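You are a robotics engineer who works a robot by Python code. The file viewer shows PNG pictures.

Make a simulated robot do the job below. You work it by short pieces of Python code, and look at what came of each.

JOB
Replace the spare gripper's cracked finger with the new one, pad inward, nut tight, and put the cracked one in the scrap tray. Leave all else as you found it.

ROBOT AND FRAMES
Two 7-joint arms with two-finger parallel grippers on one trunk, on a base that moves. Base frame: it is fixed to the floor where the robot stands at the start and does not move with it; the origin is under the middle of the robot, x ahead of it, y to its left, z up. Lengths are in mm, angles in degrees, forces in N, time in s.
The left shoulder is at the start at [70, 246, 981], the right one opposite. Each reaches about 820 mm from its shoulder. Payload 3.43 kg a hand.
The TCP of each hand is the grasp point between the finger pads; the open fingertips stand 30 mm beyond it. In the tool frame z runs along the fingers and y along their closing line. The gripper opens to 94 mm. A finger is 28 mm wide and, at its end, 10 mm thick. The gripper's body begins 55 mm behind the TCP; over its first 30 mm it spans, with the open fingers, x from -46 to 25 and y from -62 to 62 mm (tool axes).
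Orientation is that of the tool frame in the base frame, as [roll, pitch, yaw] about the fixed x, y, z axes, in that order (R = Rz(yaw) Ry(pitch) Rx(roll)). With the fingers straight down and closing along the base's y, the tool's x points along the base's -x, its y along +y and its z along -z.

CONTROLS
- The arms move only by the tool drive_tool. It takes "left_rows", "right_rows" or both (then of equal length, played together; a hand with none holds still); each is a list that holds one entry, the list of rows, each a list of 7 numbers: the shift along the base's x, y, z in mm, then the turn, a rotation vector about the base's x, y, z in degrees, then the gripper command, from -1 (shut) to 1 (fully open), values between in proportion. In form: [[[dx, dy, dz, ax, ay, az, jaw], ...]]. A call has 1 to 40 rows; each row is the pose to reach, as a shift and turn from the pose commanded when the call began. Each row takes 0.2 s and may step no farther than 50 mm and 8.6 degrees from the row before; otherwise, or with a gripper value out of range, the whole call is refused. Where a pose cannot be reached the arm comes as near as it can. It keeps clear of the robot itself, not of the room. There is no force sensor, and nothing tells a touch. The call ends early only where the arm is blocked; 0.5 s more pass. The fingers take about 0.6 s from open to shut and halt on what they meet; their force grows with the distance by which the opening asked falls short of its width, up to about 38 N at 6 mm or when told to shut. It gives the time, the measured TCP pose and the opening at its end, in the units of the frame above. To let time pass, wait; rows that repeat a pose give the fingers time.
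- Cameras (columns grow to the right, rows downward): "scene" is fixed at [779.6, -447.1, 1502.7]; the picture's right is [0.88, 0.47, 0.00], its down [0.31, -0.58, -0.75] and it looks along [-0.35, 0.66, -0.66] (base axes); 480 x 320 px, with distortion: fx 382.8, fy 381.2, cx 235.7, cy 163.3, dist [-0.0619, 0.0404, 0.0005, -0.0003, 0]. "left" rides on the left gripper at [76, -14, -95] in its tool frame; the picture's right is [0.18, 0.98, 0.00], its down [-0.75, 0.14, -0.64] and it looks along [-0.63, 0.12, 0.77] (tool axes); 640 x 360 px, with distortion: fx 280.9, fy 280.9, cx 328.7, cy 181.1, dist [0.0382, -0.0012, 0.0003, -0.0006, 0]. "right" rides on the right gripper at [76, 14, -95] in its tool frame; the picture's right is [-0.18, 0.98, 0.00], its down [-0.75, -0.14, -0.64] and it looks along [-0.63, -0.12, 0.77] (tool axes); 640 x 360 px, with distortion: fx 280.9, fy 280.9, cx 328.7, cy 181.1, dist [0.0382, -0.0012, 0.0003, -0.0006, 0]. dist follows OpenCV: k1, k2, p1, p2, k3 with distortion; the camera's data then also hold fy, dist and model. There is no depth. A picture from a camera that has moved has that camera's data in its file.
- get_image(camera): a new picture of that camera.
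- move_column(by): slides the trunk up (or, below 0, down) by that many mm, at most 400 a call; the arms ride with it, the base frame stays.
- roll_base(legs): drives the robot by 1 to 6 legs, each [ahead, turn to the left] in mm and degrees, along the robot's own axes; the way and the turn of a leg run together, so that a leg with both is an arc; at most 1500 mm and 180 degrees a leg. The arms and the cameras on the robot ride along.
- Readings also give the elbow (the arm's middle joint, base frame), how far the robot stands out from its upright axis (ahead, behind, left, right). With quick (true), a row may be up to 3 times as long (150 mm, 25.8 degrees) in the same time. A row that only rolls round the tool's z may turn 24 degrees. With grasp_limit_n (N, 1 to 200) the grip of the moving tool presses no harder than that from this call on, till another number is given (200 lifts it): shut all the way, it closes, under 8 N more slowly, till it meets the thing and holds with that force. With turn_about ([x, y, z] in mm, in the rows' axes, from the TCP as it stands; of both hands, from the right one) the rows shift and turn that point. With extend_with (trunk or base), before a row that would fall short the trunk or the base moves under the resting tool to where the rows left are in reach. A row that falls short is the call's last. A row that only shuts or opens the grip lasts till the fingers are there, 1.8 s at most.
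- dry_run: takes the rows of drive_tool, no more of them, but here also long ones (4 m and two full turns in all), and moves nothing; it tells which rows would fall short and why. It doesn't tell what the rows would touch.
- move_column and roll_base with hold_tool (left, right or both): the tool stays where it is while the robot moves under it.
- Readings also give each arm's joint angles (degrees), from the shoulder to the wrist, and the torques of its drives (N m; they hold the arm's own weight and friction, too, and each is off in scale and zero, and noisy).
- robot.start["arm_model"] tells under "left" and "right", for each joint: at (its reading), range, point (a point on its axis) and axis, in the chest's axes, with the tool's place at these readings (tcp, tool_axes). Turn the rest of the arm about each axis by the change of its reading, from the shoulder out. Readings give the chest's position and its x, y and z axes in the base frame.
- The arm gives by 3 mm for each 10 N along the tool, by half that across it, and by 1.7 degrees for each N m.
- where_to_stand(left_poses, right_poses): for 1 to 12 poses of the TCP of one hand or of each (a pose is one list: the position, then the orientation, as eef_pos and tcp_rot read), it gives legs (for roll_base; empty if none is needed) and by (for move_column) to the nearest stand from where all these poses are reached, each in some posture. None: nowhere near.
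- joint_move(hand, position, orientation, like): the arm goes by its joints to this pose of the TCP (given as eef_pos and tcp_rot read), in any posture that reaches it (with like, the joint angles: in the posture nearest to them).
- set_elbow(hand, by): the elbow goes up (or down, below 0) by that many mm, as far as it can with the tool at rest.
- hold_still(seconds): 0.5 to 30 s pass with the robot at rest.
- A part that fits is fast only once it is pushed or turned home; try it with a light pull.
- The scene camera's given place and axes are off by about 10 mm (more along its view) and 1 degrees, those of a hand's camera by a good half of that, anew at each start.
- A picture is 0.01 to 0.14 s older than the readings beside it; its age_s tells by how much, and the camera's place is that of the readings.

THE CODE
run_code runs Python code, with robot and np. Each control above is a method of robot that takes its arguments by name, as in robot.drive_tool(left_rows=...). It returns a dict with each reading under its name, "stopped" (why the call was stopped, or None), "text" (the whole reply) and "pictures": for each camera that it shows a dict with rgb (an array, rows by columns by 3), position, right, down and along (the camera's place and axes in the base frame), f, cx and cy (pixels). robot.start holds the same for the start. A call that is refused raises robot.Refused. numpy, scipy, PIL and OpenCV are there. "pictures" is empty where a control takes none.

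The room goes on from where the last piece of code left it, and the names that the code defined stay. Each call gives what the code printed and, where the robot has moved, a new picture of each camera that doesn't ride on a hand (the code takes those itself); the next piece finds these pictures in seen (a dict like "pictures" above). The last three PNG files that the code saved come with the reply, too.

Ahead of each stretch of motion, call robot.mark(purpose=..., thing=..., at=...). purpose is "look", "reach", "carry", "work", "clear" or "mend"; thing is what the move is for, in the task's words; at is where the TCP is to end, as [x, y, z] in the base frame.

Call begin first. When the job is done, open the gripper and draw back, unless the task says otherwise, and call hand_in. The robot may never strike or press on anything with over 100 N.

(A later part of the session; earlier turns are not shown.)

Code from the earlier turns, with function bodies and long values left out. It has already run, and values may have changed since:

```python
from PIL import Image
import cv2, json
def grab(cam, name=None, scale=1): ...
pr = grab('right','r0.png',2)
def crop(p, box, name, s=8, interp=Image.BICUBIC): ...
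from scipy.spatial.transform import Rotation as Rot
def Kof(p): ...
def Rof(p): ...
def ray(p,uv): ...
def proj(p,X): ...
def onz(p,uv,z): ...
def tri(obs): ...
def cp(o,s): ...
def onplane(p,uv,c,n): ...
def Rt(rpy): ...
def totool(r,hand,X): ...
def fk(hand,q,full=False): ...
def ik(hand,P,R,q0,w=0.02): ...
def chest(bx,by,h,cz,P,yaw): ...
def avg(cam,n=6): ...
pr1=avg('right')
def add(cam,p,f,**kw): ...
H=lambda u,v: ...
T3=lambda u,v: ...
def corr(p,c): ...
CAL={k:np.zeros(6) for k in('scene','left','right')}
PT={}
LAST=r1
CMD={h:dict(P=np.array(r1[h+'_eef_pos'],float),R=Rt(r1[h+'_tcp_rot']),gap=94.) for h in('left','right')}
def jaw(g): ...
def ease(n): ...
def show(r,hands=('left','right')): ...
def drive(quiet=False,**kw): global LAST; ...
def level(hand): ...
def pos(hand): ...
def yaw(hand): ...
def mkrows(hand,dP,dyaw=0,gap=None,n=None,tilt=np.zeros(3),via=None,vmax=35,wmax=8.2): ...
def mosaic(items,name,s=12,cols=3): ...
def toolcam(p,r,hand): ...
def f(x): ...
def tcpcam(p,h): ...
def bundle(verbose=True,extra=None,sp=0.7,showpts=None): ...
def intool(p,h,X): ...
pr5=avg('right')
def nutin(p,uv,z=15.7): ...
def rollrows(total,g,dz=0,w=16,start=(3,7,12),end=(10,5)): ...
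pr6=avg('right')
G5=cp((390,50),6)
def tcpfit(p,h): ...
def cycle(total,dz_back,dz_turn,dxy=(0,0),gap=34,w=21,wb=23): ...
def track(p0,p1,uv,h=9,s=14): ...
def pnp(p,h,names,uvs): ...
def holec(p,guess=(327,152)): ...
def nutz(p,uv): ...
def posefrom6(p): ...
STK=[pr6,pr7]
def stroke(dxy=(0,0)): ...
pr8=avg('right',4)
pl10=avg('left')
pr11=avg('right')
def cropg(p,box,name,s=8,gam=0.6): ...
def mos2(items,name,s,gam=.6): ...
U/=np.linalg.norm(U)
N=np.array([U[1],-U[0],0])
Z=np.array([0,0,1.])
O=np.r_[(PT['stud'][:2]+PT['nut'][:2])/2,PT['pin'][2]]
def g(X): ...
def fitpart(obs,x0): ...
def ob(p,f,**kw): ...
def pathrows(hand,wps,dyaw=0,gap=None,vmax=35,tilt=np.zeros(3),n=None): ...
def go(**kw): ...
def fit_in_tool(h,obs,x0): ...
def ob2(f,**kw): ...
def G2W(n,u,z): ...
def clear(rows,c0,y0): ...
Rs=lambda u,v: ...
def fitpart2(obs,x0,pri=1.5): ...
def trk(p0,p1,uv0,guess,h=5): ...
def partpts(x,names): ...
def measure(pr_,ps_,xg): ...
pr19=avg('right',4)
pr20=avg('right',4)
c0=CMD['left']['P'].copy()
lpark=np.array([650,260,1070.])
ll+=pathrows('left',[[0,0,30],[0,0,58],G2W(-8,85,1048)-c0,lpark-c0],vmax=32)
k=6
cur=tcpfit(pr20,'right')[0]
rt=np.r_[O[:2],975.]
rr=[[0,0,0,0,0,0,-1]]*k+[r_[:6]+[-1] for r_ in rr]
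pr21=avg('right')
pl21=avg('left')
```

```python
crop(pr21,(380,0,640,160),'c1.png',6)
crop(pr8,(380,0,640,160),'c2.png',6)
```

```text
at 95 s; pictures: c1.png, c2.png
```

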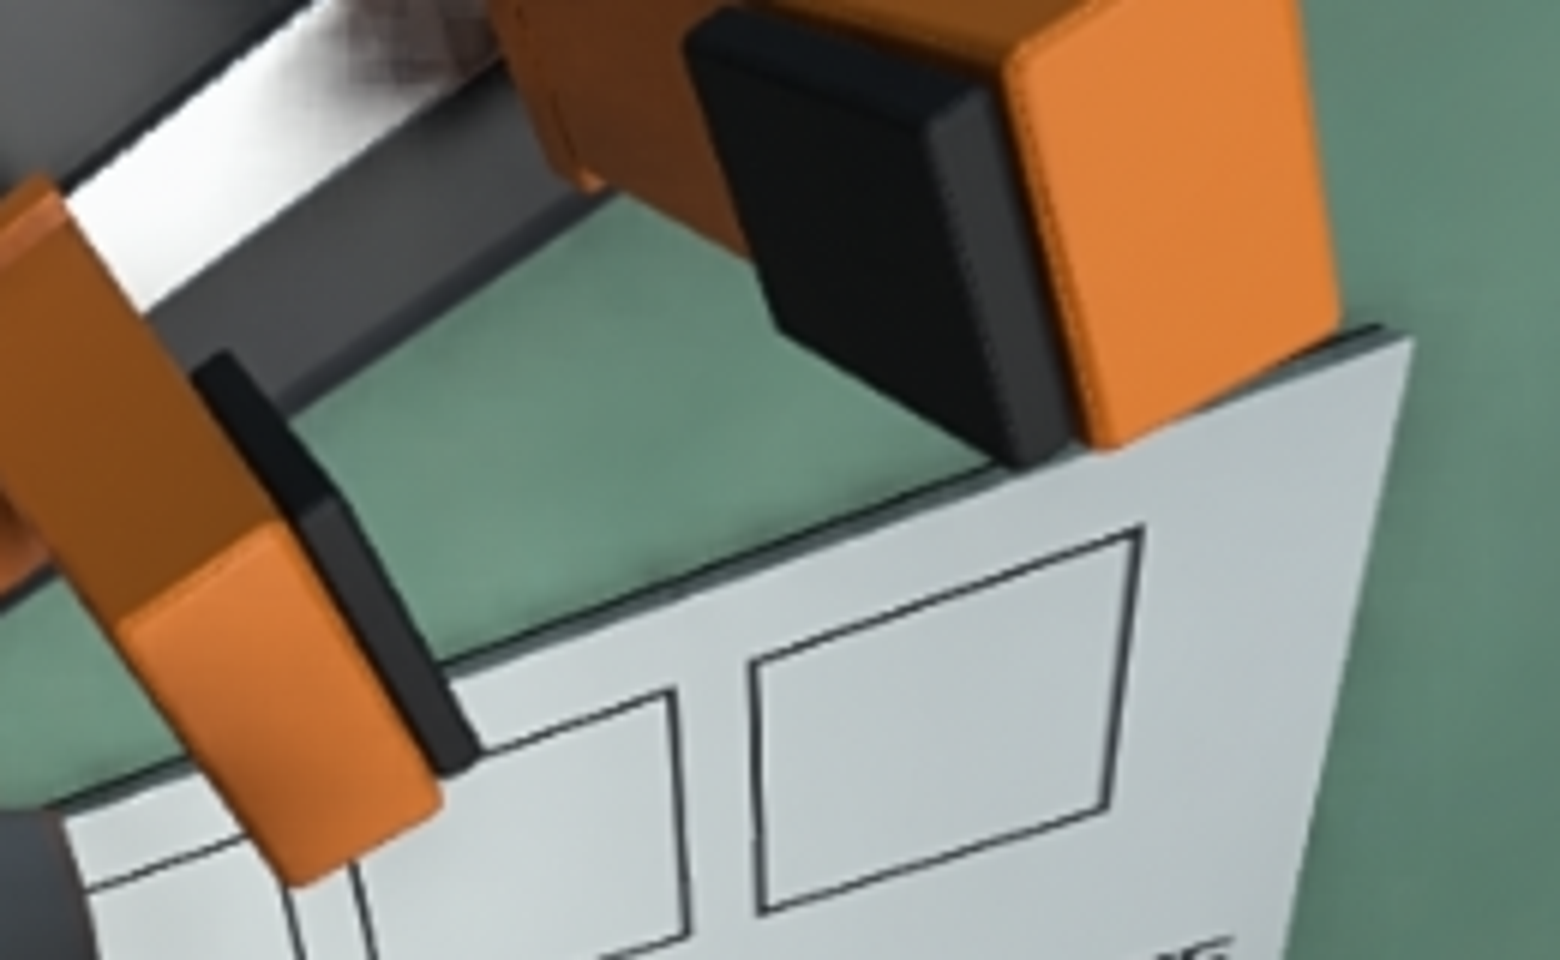

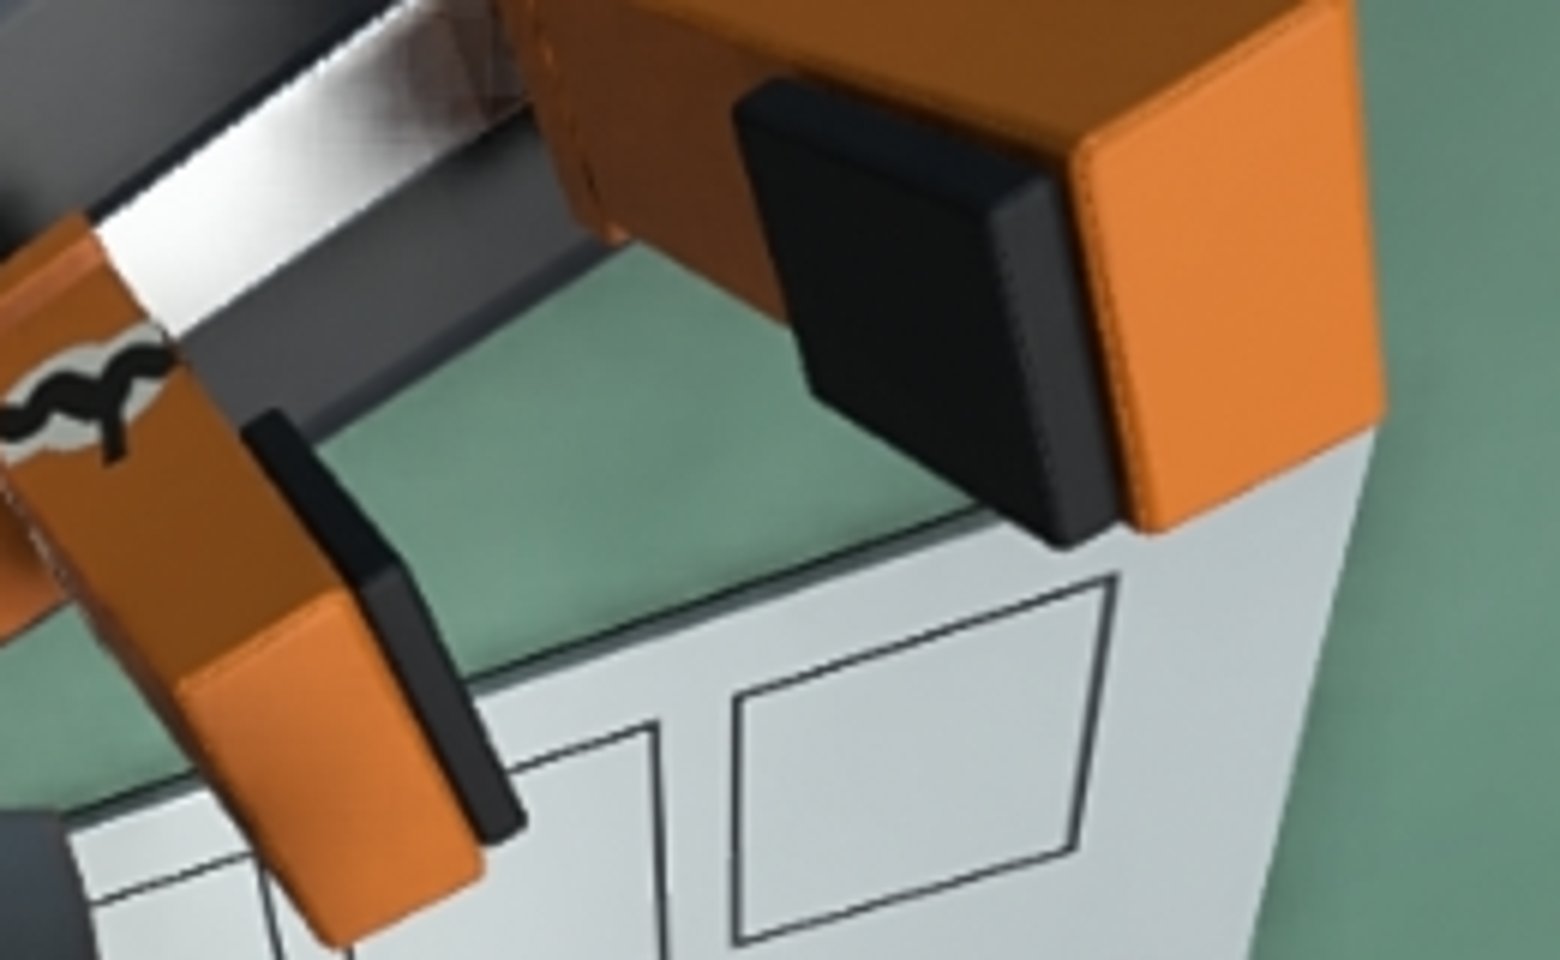

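```python
K=cp((380,0),6);K2=cp((280,60),7)
PINTIP=PT['pin']+[0,0,-1.5];STB=np.r_[O[:2],O[2]]
nm=['t2A','t2D','f2','pd2',PINTIP,'pNL','tB','tC','tD','tA']
uv21=np.array([K(1016,58),K(1108,451),K(586,193),K(930,127),K2(1422-840,161),H(471,44),K(122,630),K(278,522),K(444,802),K(297,891)])
uv8=np.array([K(1082,148),K(1152,537),K(612,243),K(992,210),K2(604,200),H(471,42),K(180,690),K(343,587),K(485,872),K(337,953)])
for k in(6,10):
    a=pnp(pr8,'right',nm[:k],uv8[:k]);b=pnp(pr21,'right',nm[:k],uv21[:k]);print(a,'\n',b)
    print(' stud tip in tool',intool(pr8,'right',PT['stud']),intool(pr21,'right',PT['stud']))
    print(' stud base px',proj(pr8['fit'],STB),K2(333,392),proj(pr21['fit'],STB),K2(1159-840,365))
p=STK[-1];print(posefrom6(p),nutz(p,holec(p)))
p=STK[-2];print(posefrom6(p),nutz(p,holec(p)))
```

```text
((array([737.61,  16.08, 972.21]), array([179.74,  -0.1 , 176.78])), np.float64(0.5671381293506954)) 
 ((array([739.19,  16.97, 974.7 ]), array([-179.98,   -0.3 ,  175.18])), np.float64(0.8971421847813374))
 stud tip in tool [ 0.   -0.12 40.36] [ 1.35 -0.95 42.86]
 stud base px [[327.06 115.67]] (327.07142857142856, 115.5) [[325.31 111.77]] (325.07142857142856, 111.64285714285714)
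((array([737.63,  16.11, 972.2 ]), array([179.75,  -0.1 , 176.78])), np.float64(0.8767830557194429)) 
 ((array([739.74,  17.46, 974.4 ]), array([-179.77,   -0.38,  175.29])), np.float64(2.021977759743919))
 stud tip in tool [ 0.03 -0.15 40.36] [ 1.81 -1.32 42.57]
 stud base px [[327.01 115.64]] (327.07142857142856, 115.5) [[324.58 111.41]] (325.07142857142856, 111.64285714285714)
((array([738.06,  16.77, 957.25]), array([179.74,  -0.16, 176.73])), np.float64(1.5118773525389315)) (array([737.78,  16.72, 943.06]), array([ 0.24, -0.13, 14.2 ]))
((array([737.79,  16.28, 954.69]), array([179.87,  -0.07, 176.46])), np.float64(1.3204767003845745)) (array([737.63,  16.11, 939.13]), array([ 0.12, -0.21, 15.56]))
at 95 s; pictures: none, as the robot has not moved
```

```python
robot.mark(purpose='carry',thing='nut onto the stud',at=[737.6,16.2,954])
r22=go(right_rows=[r_[:6]+[-1] for r_ in mkrows('right',[-1.6,-0.8,-10.5],n=4)])
pr22=avg('right')
crop(pr22,(380,0,640,180),'c1.png',6)
crop(pr22,(280,60,400,190),'c2.png',7)
```

```text
t 96.1 stopped None
right [737.4, 16.5, 965.2] [-180.0, -0.1, 175.2] gap 24.7 cmd [736.95  15.42 964.41] 
  q [135.9, 33.2, 57.9, 91.1, 93.6, 105.7, -157.6] tau [19.17, -0.85, 5.81, -3.25, 0.01, -0.19, 0.15]
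at 96 s; pictures: scene, c1.png, c2.png
```

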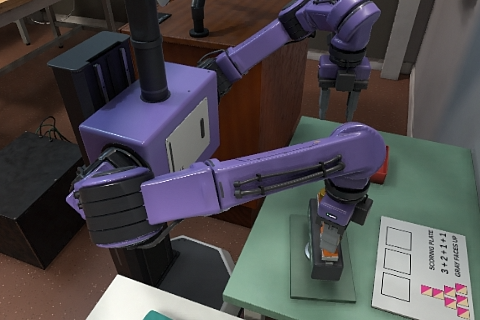

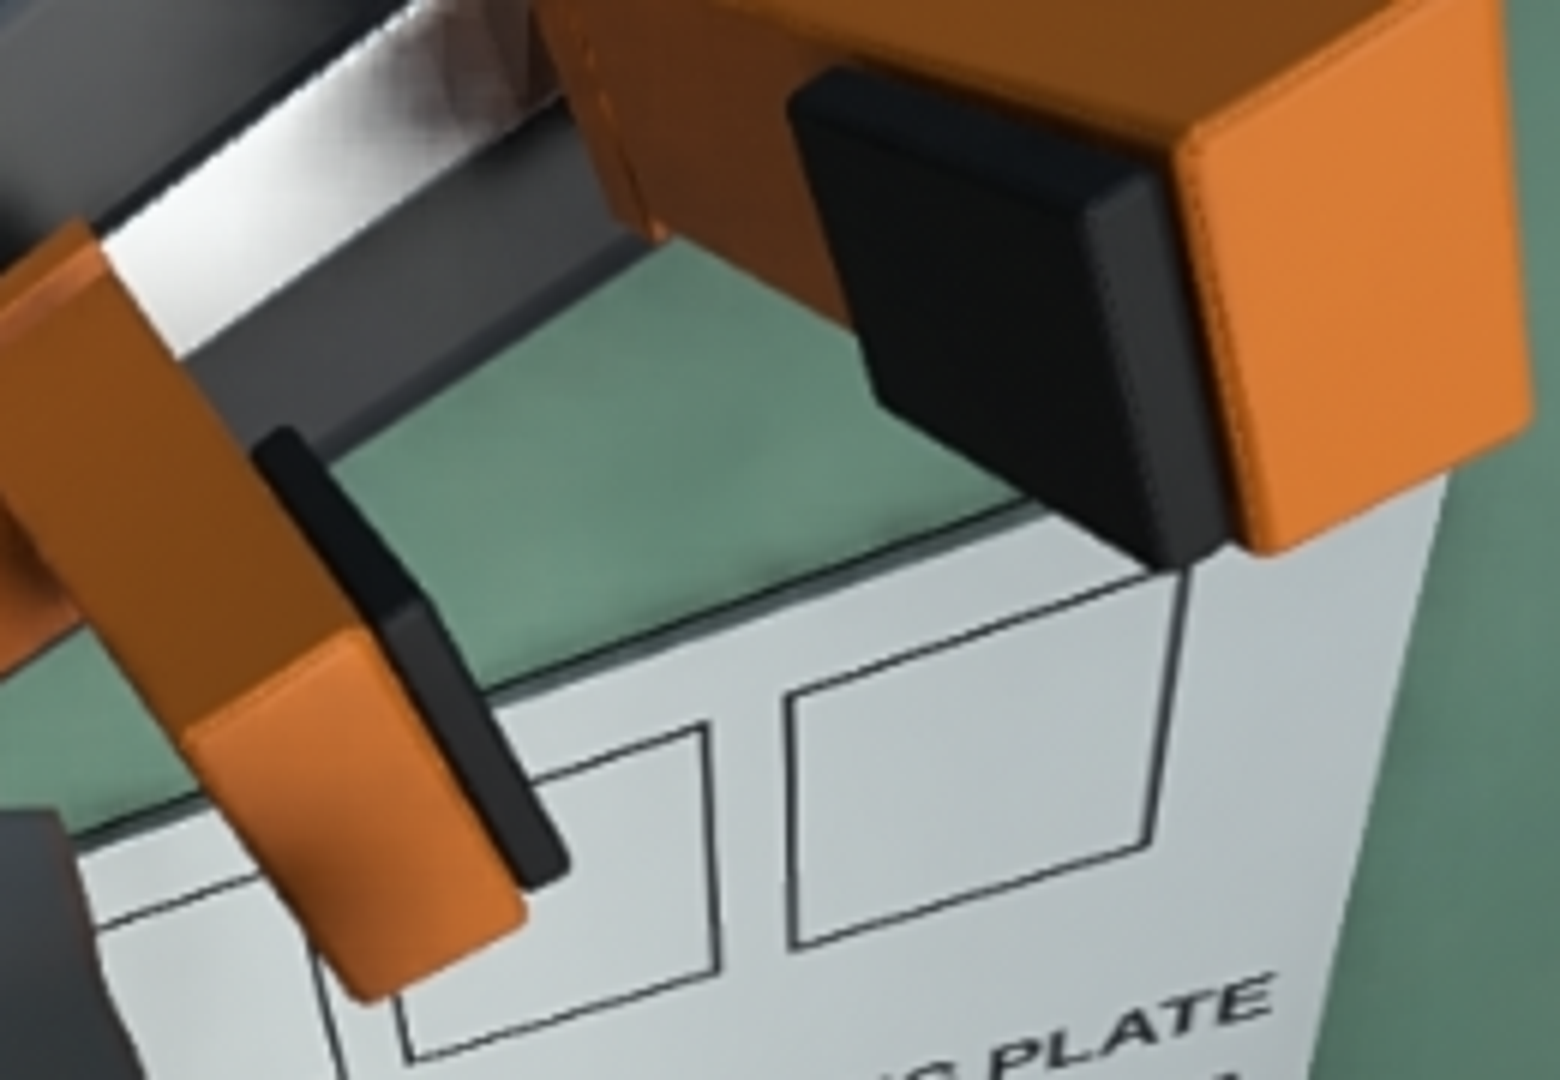

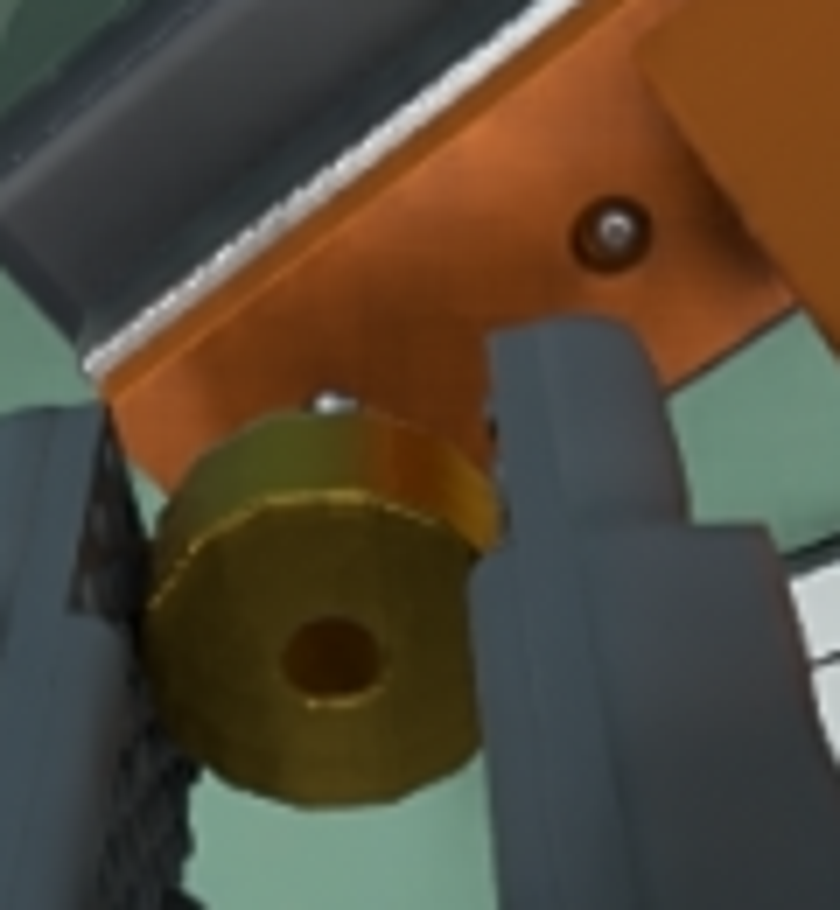

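```python
uv22=np.array([K(1188,140),K(1269,560),K(657,243),K(1088,210),K2(615,229)])
print(pnp(pr22,'right',nm[:5],uv22));e=intool(pr22,'right',PT['stud']);print('stud tip in tool',e)
FIX=['t2A','t2D','f2','pd2']
def fixpose(p,ref=pr22,uvref=uv22):
    names=FIX+[PINTIP];X=[PT[k] if isinstance(k,str) else k for k in names]
    gs=proj(corr(p,CAL['right']),X)
    # coarse search by template, then refine
    uv=[]
    for u0,u1 in zip(uvref,gs):
        h=6;x0,y0=np.round(u0).astype(int);T=ref['rgb'][y0-h:y0+h+1,x0-h:x0+h+1];x1,y1=np.round(u1).astype(int);s=12
        xa,ya=max(0,x1-h-s),max(0,y1-h-s);Wd=p['rgb'][ya:y1+h+s+1,xa:x1+h+s+1]
        m=cv2.matchTemplate(Wd,T,cv2.TM_SQDIFF);j,i=np.unravel_index(m.argmin(),m.shape);uv.append([xa+i+h+u0[0]-x0,ya+j+h+u0[1]-y0])
    uv=trk(ref,p,uvref,uv,h=5)
    return pnp(p,'right',names,uv)
if np.hypot(e[0],e[1]+.1)<0.6:
    r23=go(right_rows=[r_[:6]+[-1] for r_ in mkrows('right',[0,0,-11.5],n=6)])
    pr23=avg('right');print(fixpose(pr23),holec(pr23),nutz(pr23,holec(pr23)))
    crop(pr23,(280,60,400,190),'c2.png',7)
```

```text
((array([737.56,  15.88, 965.04]), array([-179.86,   -0.3 ,  175.2 ])), np.float64(0.8496399209728906))
stud tip in tool [-0.13  0.34 33.2 ]
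t 97.4 stopped None
right [738.4, 16.7, 954.4] [179.9, -0.3, 175.1] gap 24.7 cmd [736.95  15.42 952.91] 
  q [134.8, 33.4, 57.9, 91.8, 93.3, 104.3, -156.3] tau [20.41, -2.07, 5.99, -3.7, 0.08, -0.27, 0.03]
((array([738.  ,  16.52, 953.98]), array([-179.91,   -0.25,  175.1 ])), np.float64(0.892803461450626)) [326.81 153.19] (array([737.68,  16.3 , 939.76]), array([ 0.24, -0.22, 14.22]))
at 97 s; pictures: scene, c2.png
```

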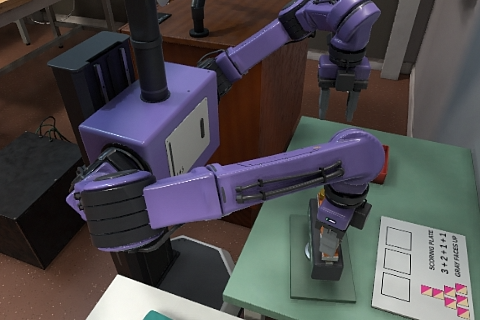

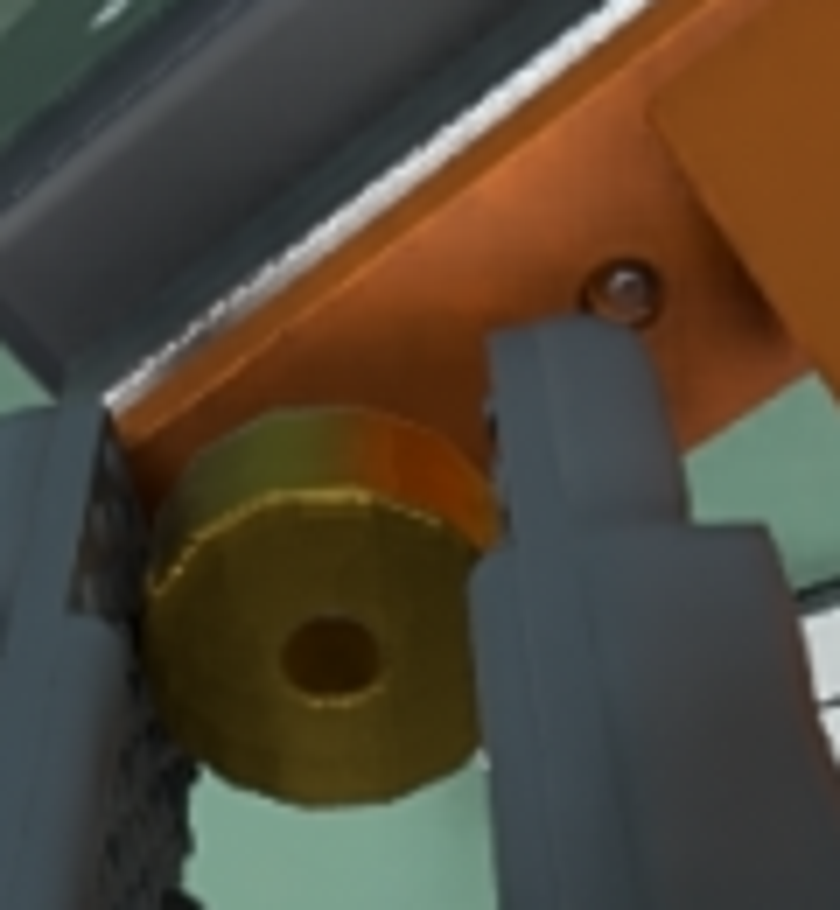

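```python
rows=rollrows(-335,-1,dz=-1.0,w=16)
for i,r_ in enumerate(rows): r_[2]+=-1.6*min(1,(i+1)/2)
robot.mark(purpose='work',thing='nut (screw on)',at=[737.6,16.2,953])
r24=drive(right_rows=rows);print([l for l in r24['text'].split('\n') if 'allow' in l or 'reach' in l])
pr24=avg('right');print(holec(pr24))
crop(pr24,(280,60,400,190),'c2.png',7)
crop(pr24,(390,50,640,240),'c1.png',6)
```

```text
t 102.8 stopped None
right [738.0, 15.7, 953.8] [179.7, -0.1, -159.5] gap 24.7 cmd [736.95  15.42 950.31] 
  q [150.7, 19.5, 33.4, 92.0, 122.2, 88.0, 172.2] tau [16.59, -0.69, 2.65, -4.34, -0.19, -0.24, 0.2]
["right joints allow a turn about the tool's z of: [0.0, -350.0]"]
[326.88 153.  ]
at 103 s; pictures: scene, c2.png, c1.png
```

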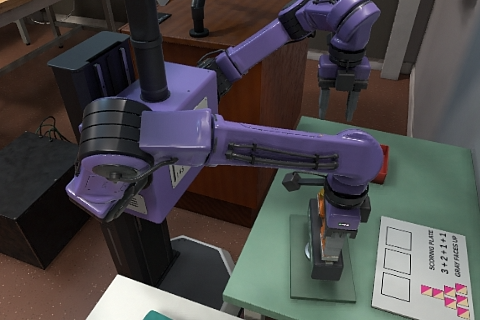

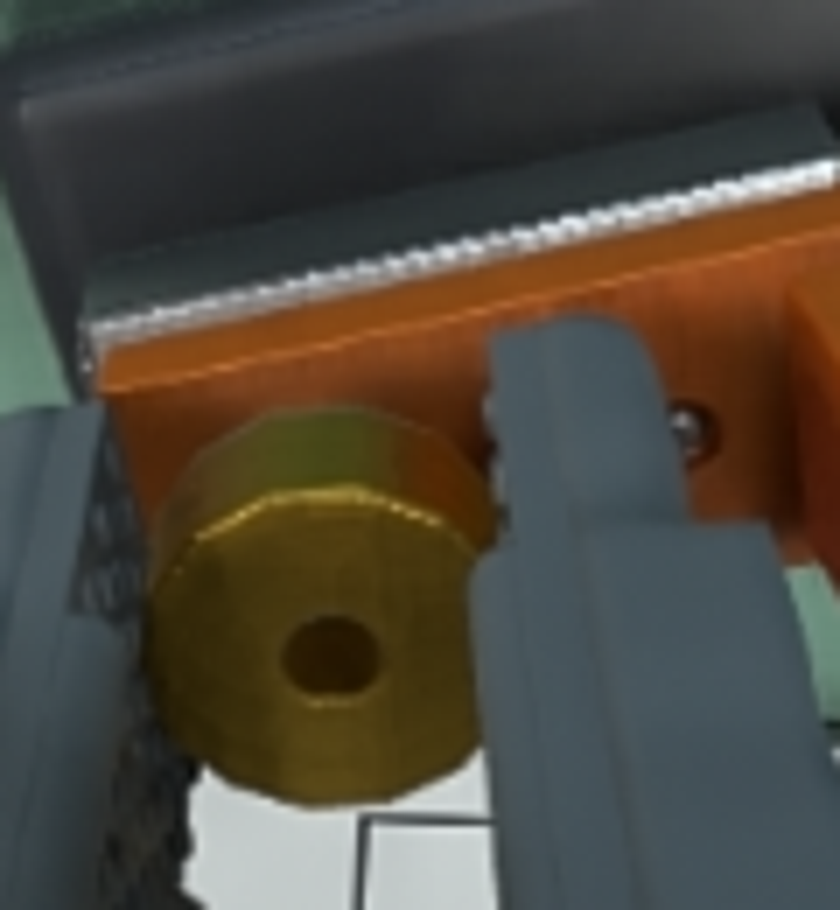

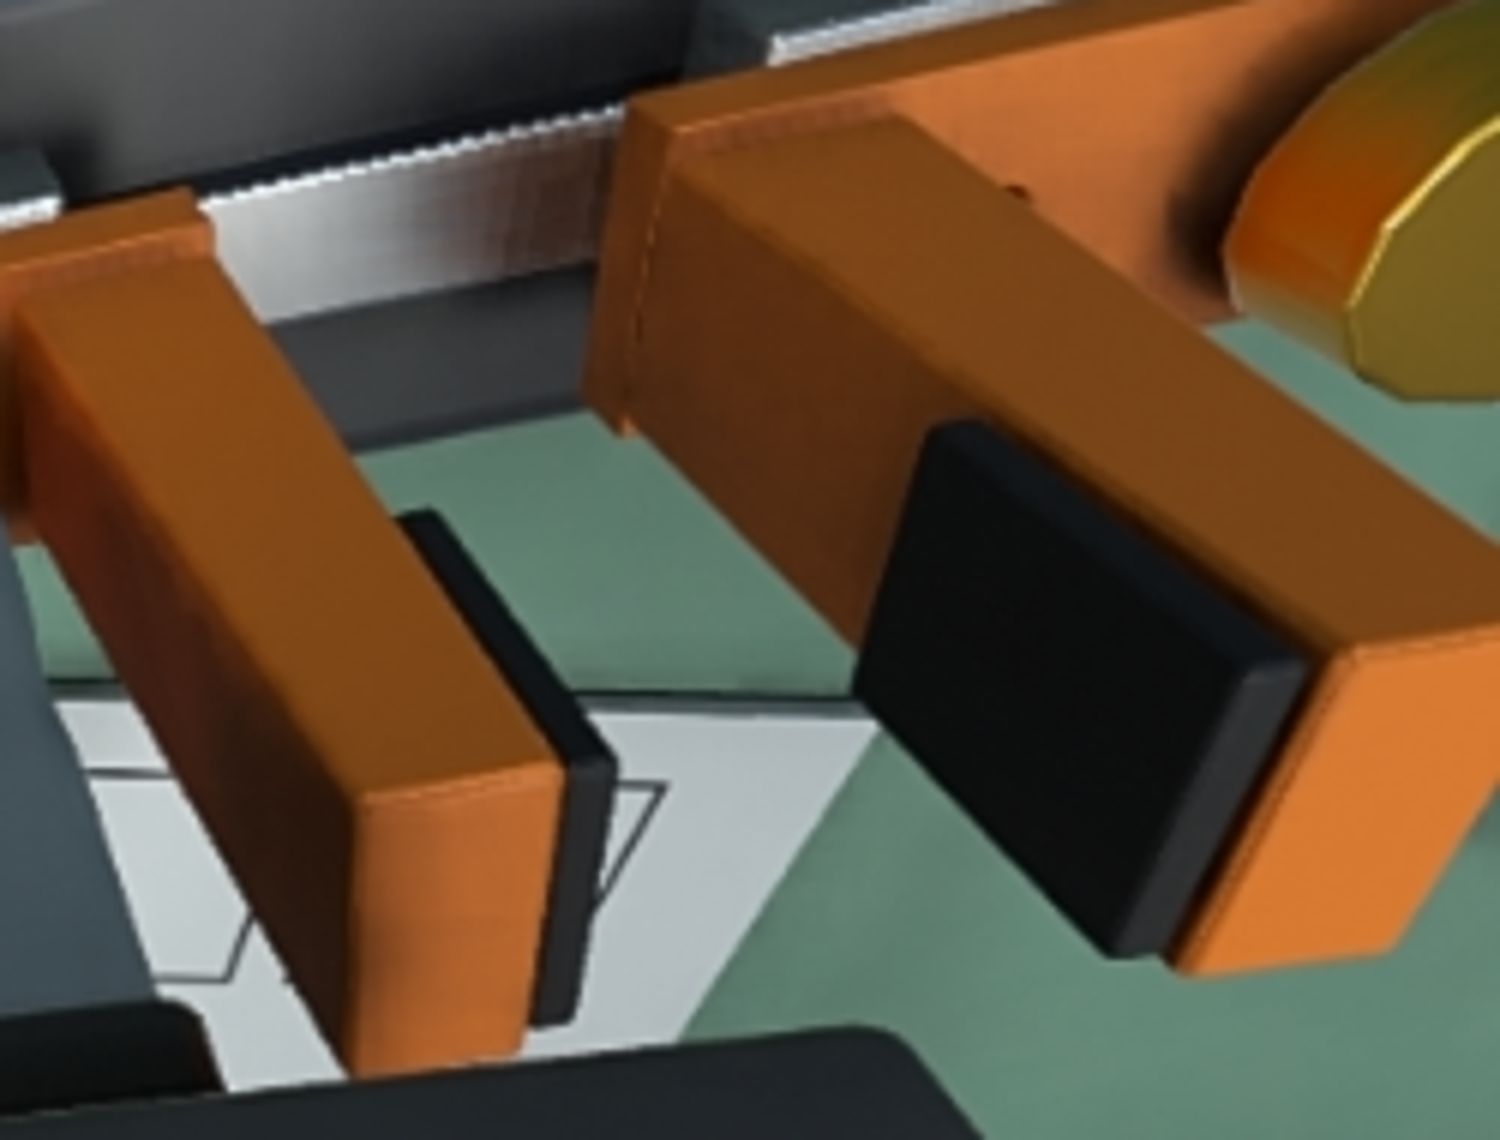

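```python
CB=None
uv24=np.array([G5(1340,654),G5(1183,977),G5(622,437),G5(1250,672),K2(686,432)])
print(pnp(pr24,'right',nm[:5],uv24),nutz(pr24,holec(pr24)))
uv5=np.array([G5(1378,735),G5(1205,1046),G5(630,472),G5(1285,752)])
print('seated ref',pnp(pr5,'right',nm[:4],uv5),nutz(pr5,holec(pr5)))
print('now, same 4',pnp(pr24,'right',nm[:4],uv24[:4]),nutz(pr24,holec(pr24)))
print(r24['right_elbow'],r24['left_elbow'])
mos2([(pr5,(312,138,342,168)),(pr6,(312,138,342,168)),(STK[-2],(312,138,342,168)),(pr23,(312,138,342,168)),(pr24,(312,138,342,168))],'c1.png',10,.45)
```

```text
((array([737.29,  15.77, 953.79]), array([ 179.87,   -0.26, -159.48])), np.float64(0.9144730060173742)) (array([737.76,  15.64, 938.38]), array([-0.46, -0.32, 15.41]))
seated ref ((array([736.81,  15.98, 950.48]), array([ 179.88,    0.04, -158.53])), np.float64(1.2078379929939729)) (array([737.68,  16.12, 935.36]), array([-0.85, -0.22, 15.12]))
now, same 4 ((array([737.28,  15.88, 953.65]), array([ 179.85,   -0.28, -159.5 ])), np.float64(0.8850741982456612)) (array([737.74,  15.75, 938.25]), array([-0.46, -0.32, 15.4 ]))
[470.5, -178.0, 1212.0] [463.6, 515.4, 1144.8]
at 103 s; pictures: c1.png
```

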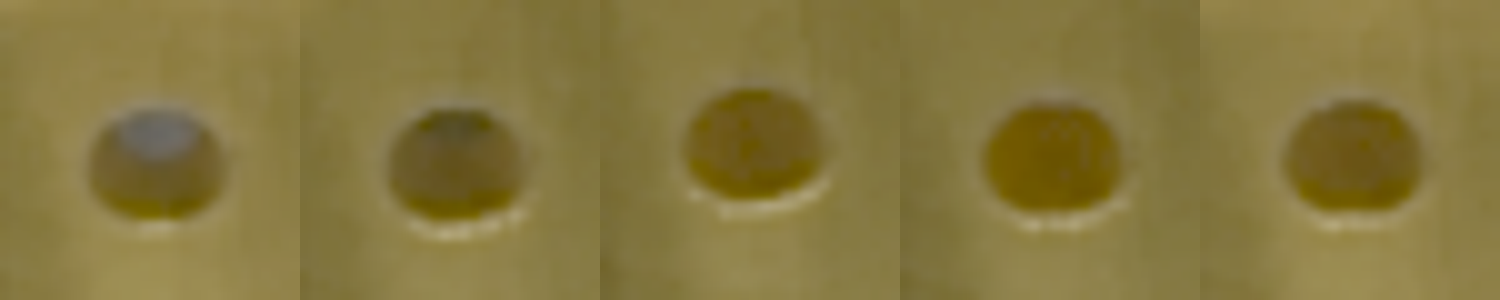

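```python
def pose24(p):
    names=FIX;X=[PT[k] for k in names];gs=proj(corr(p,CAL['right']),X)-proj(corr(pr24,CAL['right']),X)+uv24[:4];uv=[]
    for u0,u1 in zip(uv24[:4],gs):
        h=6;x0,y0=np.round(u0).astype(int);T=pr24['rgb'][y0-h:y0+h+1,x0-h:x0+h+1];x1,y1=np.round(u1).astype(int);s=14
        xa,ya=max(0,x1-h-s),max(0,y1-h-s);Wd=p['rgb'][ya:y1+h+s+1,xa:x1+h+s+1]
        m=cv2.matchTemplate(Wd,T,cv2.TM_SQDIFF);j,i=np.unravel_index(m.argmin(),m.shape);uv.append([xa+i+h+u0[0]-x0,ya+j+h+u0[1]-y0])
    return pnp(p,'right',names,trk(pr24,p,uv24[:4],uv,h=5))
TZ=[938.25];TS=[pr24]
def tstroke(zn,total=320,extra_back=0):
    rows=cycle(-total,zn+17-0.9-CMD['right']['P'][2],-1.3)
    r=drive(right_rows=rows,quiet=True)
    p=avg('right',4);TS.append(p);pf=pose24(p);X,t=nutz(p,holec(p));TZ.append(X[2])
    print(r['time'],'gap',r['right_finger_gap'],'tcp',pf,'cmd',CMD['right']['P'],'nut',X,'in hand',t,'\n q',r['right_joint angles'],'tau',r['right_joint torques'],[l for l in r['text'].split('\n') if 'reach' in l])
    return r
robot.mark(purpose='work',thing='nut (screw on)',at=[737.6,16.2,953.5])
r25=tstroke(938.3)
if r25['stopped'] is None and 936.7<TZ[-1]<938.0: r26=tstroke(937.4)
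mos2([(p,(295,112,360,182)) for p in TS],'c1.png',8,.5)
```

```text
111.4 gap 24.2 tcp ((array([737.94,  16.15, 953.77]), array([ 179.95,   -0.08, -160.18])), np.float64(0.7906149609892452)) cmd [736.95  15.42 953.1 ] nut [737.74  15.71 936.83] in hand [ 0.31 -0.35 16.94] 
 q [150.9, 19.3, 33.2, 92.1, 122.5, 87.7, 172.7] tau [19.16, 0.12, 2.76, -4.84, -0.32, -0.09, 0.16] []
120.0 gap 23.1 tcp ((array([737.99,  16.51, 952.83]), array([-179.88,    0.14, -159.96])), np.float64(0.5869382966754983)) cmd [736.95  15.42 952.2 ] nut [737.69  16.02 936.2 ] in hand [ 0.49 -0.32 16.63] 
 q [151.1, 19.5, 33.1, 92.5, 122.4, 87.3, 173.0] tau [17.59, -0.24, 2.51, -4.16, -0.2, 0.1, 0.17] []
at 120 s; pictures: scene, c1.png
```

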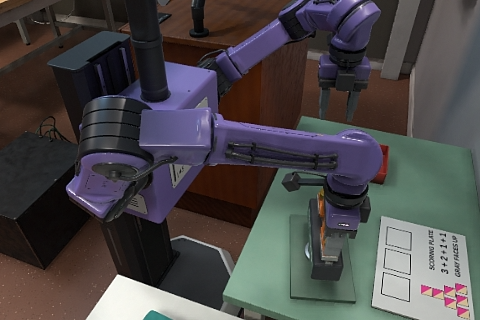

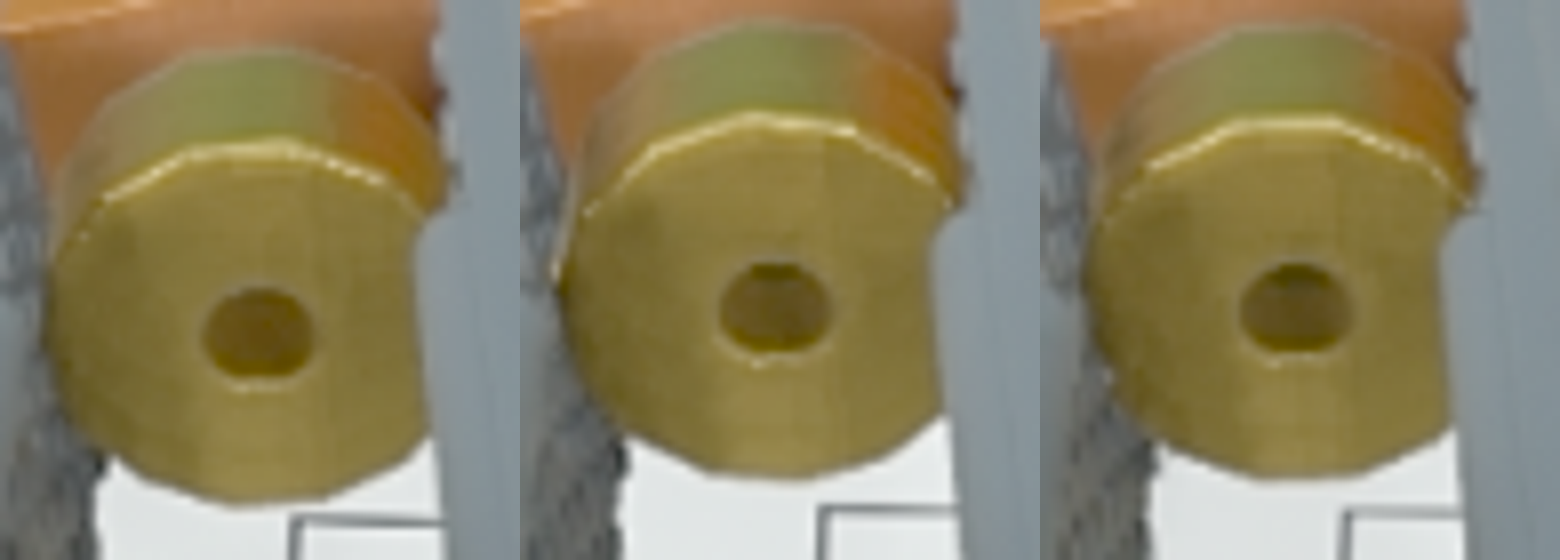

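```python
def regrip(total,dz,limit,gap=34):
    rows=[[0,0,0,0,0,0,jaw(gap)]]+rollrows(total,jaw(gap),dz,w=23,start=(8,16),end=(14,6))
    rows.append(rows[-1][:6]+[-1])
    return drive(right_rows=rows,grasp_limit_n=limit)
robot.mark(purpose='work',thing='nut (screw on)',at=[737.6,16.2,952.5])
r27=regrip(320,0.3,15);pr27=avg('right',4)
r28=drive(right_rows=rollrows(-320,-1,-0.9,w=18,start=(6,14),end=(13,9,5)));pr28=avg('right',4)
print(pose24(pr28),nutz(pr28,holec(pr28)))
mos2([(p,(295,112,360,182)) for p in (pr27,pr28,pr5)],'c1.png',8,.5)
```

```text
t 125.0 stopped None
right [739.2, 15.9, 952.6] [-180.0, -0.1, 160.2] gap 23.8 cmd [736.95  15.42 952.5 ] 
  q [137.4, 32.0, 54.0, 91.9, 97.2, 101.5, -141.7] tau [19.25, -1.58, 5.55, -3.62, 0.02, -0.18, 0.06]
t 129.8 stopped None
right [737.9, 15.5, 951.1] [179.9, 0.2, -159.9] gap 23.6 cmd [736.95  15.42 951.6 ] 
  q [150.7, 19.9, 33.7, 92.5, 121.8, 87.6, 173.2] tau [19.72, -0.41, 3.85, -4.63, 0.25, 0.22, 0.19]
((array([738.19,  16.32, 952.43]), array([ 179.93,    0.09, -159.84])), np.float64(0.7738063088492879)) (array([737.73,  15.83, 935.38]), array([ 0.63, -0.32, 17.05]))
at 130 s; pictures: scene, c1.png
```

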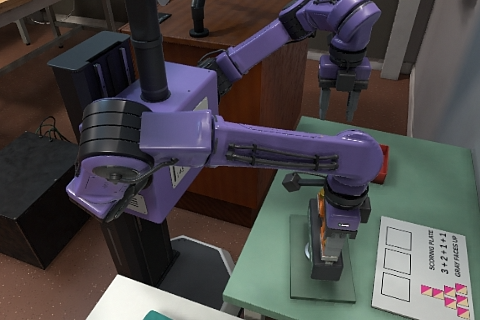

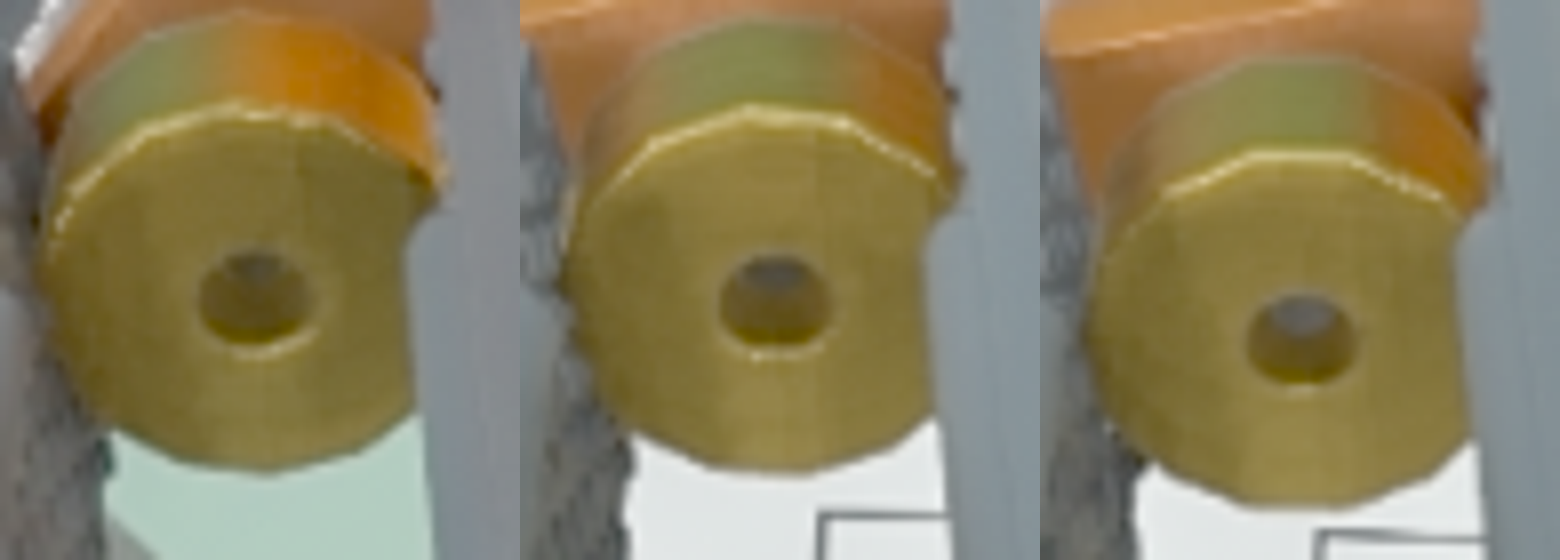

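```python
plref=avg('left',4);pts_=[H(515,178),H(704,209),H(651,428),H(641,258)]
def standshift():
    p=grab('left');return float(np.abs(trk(plref,p,pts_[:3],pts_[:3],h=5)-pts_[:3]).max())
robot.mark(purpose='work',thing='nut (tighten)',at=[737.6,16.2,952.3])
r29=regrip(280,0.0,200);pr29=avg('right',4)
r30=drive(right_rows=rollrows(-130,-1,-0.3,w=16,start=(6,12),end=(11,7,4)));pr30=avg('right',4);print(standshift())
TT=[pr29,pr30];ang=130
while abs(LAST['right_joint torques'][6])<0.3 and ang<215 and standshift()<0.8:
    r=drive(right_rows=[[0,0,0,0,0,-7,-1],[0,0,0,0,0,-14,-1]],quiet=True);ang+=14;TT.append(avg('right',3))
    print(ang,r['right_tcp_rot'],r['right_finger_gap'],r['right_joint torques'],round(standshift(),2),r['stopped'])
    if r['stopped']:break
mos2([(p,(295,112,360,182)) for p in (TT[0],TT[-2],TT[-1])],'c1.png',8,.5)
```

```text
t 134.1 stopped None
right [737.3, 15.4, 951.6] [-179.9, 0.1, 120.2] gap 24.2 cmd [736.95  15.42 951.6 ] 
  q [137.7, 32.0, 53.5, 92.4, 97.6, 100.8, -101.2] tau [20.5, -0.71, 5.83, -3.82, -0.16, -0.38, 0.19]
t 136.9 stopped None
right [736.9, 15.6, 951.3] [179.9, 0.1, -10.1] gap 24.2 cmd [736.95  15.42 951.3 ] 
  q [142.3, 28.9, 47.0, 92.6, 105.0, 96.2, 28.1] tau [21.38, -0.52, 4.85, -5.49, -0.5, -0.21, 0.21]
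1.088958740234375
144 [-179.9, 0.2, -24.0] 23.5 [21.07, -0.98, 5.03, -4.76, -0.24, -0.11, 0.08] 0.44 None
158 [-179.9, 0.2, -37.6] 23.1 [20.7, -0.83, 4.9, -4.17, 0.03, 0.1, 0.33] 0.62 None
at 139 s; pictures: scene, c1.png
```

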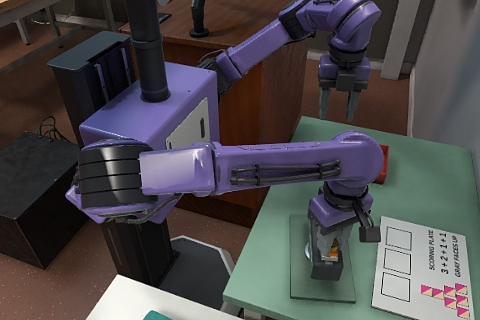

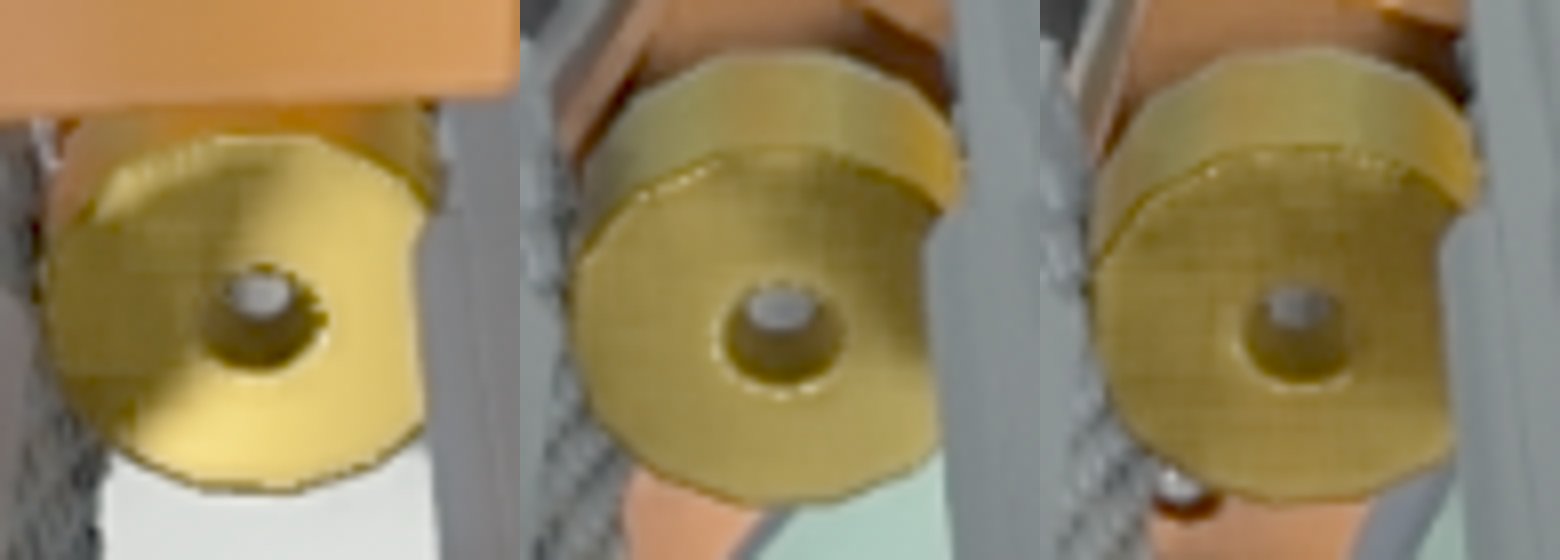

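```python
def standshift():
    p=avg('left',4);d=trk(plref,p,pts_[:3],pts_[:3],h=6)-pts_[:3];return (d-d.mean(0)).round(1).tolist(),d.mean(0).round(1).tolist()
for i in range(3):
    r=drive(right_rows=[[0,0,0,0,0,-4,-1],[0,0,0,0,0,-8,-1]],quiet=True);ang+=8;TT.append(avg('right',4))
    print(ang,'cmd yaw',round(Rot.from_matrix(CMD['right']['R']).as_euler('xyz',degrees=True)[2],1),r['right_tcp_rot'],r['right_finger_gap'],r['right_joint torques'],standshift(),r['stopped'])
    if r['stopped'] or r['right_joint torques'][6]>0.9:break
mos2([(p,(295,112,360,182)) for p in TT[-4:]],'c1.png',6,.5)
```

```text
166 cmd yaw -45.8 [180.0, -0.2, -45.4] 23.0 [20.59, -1.03, 5.25, -5.05, -0.03, -0.16, 0.47] ([[-0.7, -0.2], [0.5, -0.1], [0.2, 0.3]], [0.2, 0.2]) None
174 cmd yaw -53.8 [-180.0, 0.0, -53.0] 23.0 [20.53, -1.79, 5.48, -4.91, 0.46, -0.04, 0.65] ([[0.1, 0.2], [-0.0, 0.1], [-0.1, -0.3]], [-0.1, -0.3]) None
182 cmd yaw -61.8 [179.9, 0.0, -60.8] 23.1 [20.75, -0.58, 4.97, -5.16, 0.15, -0.14, 0.84] ([[0.4, 0.3], [-0.2, 0.2], [-0.2, -0.4]], [-0.1, -0.3]) None
at 142 s; pictures: scene, c1.png
```

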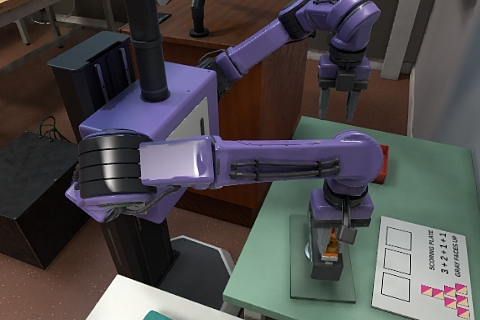

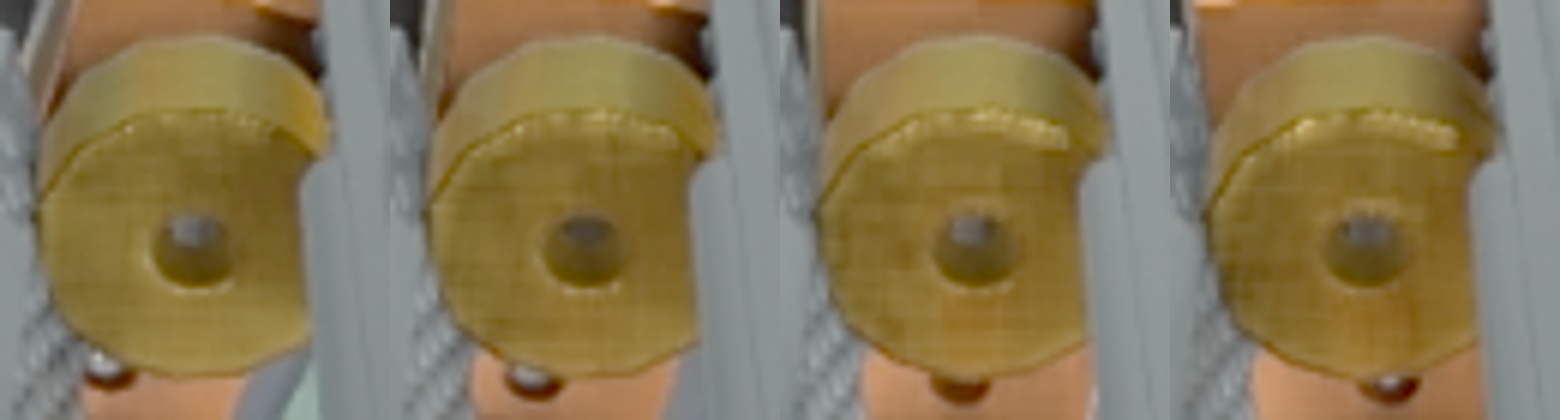

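```python
def rectify(p,n0,u0,u1,z0,z1,s=10):
    us=np.arange(u1,u0,-1/s);zs=np.arange(z1,z0,-1/s);UU,ZZ=np.meshgrid(us,zs)
    X=O[None]*[1,1,0]+N*n0+UU.reshape(-1,1)*U+ZZ.reshape(-1,1)*Z
    uv=proj(p['fit'] if 'fit' in p else corr(p,CAL['right']),X).astype(np.float32)
    im=cv2.remap(p['rgb'],uv[:,0].reshape(UU.shape),uv[:,1].reshape(UU.shape),cv2.INTER_CUBIC)
    return np.clip(im.astype(float)*2,0,255).astype(np.uint8)
Image.fromarray(np.vstack([rectify(p,-25,-20,150,845,895,8) for p in (pr11,pr1,pr,pl10)])).save('c1.png')
```

```text
at 142 s; pictures: c1.png
```

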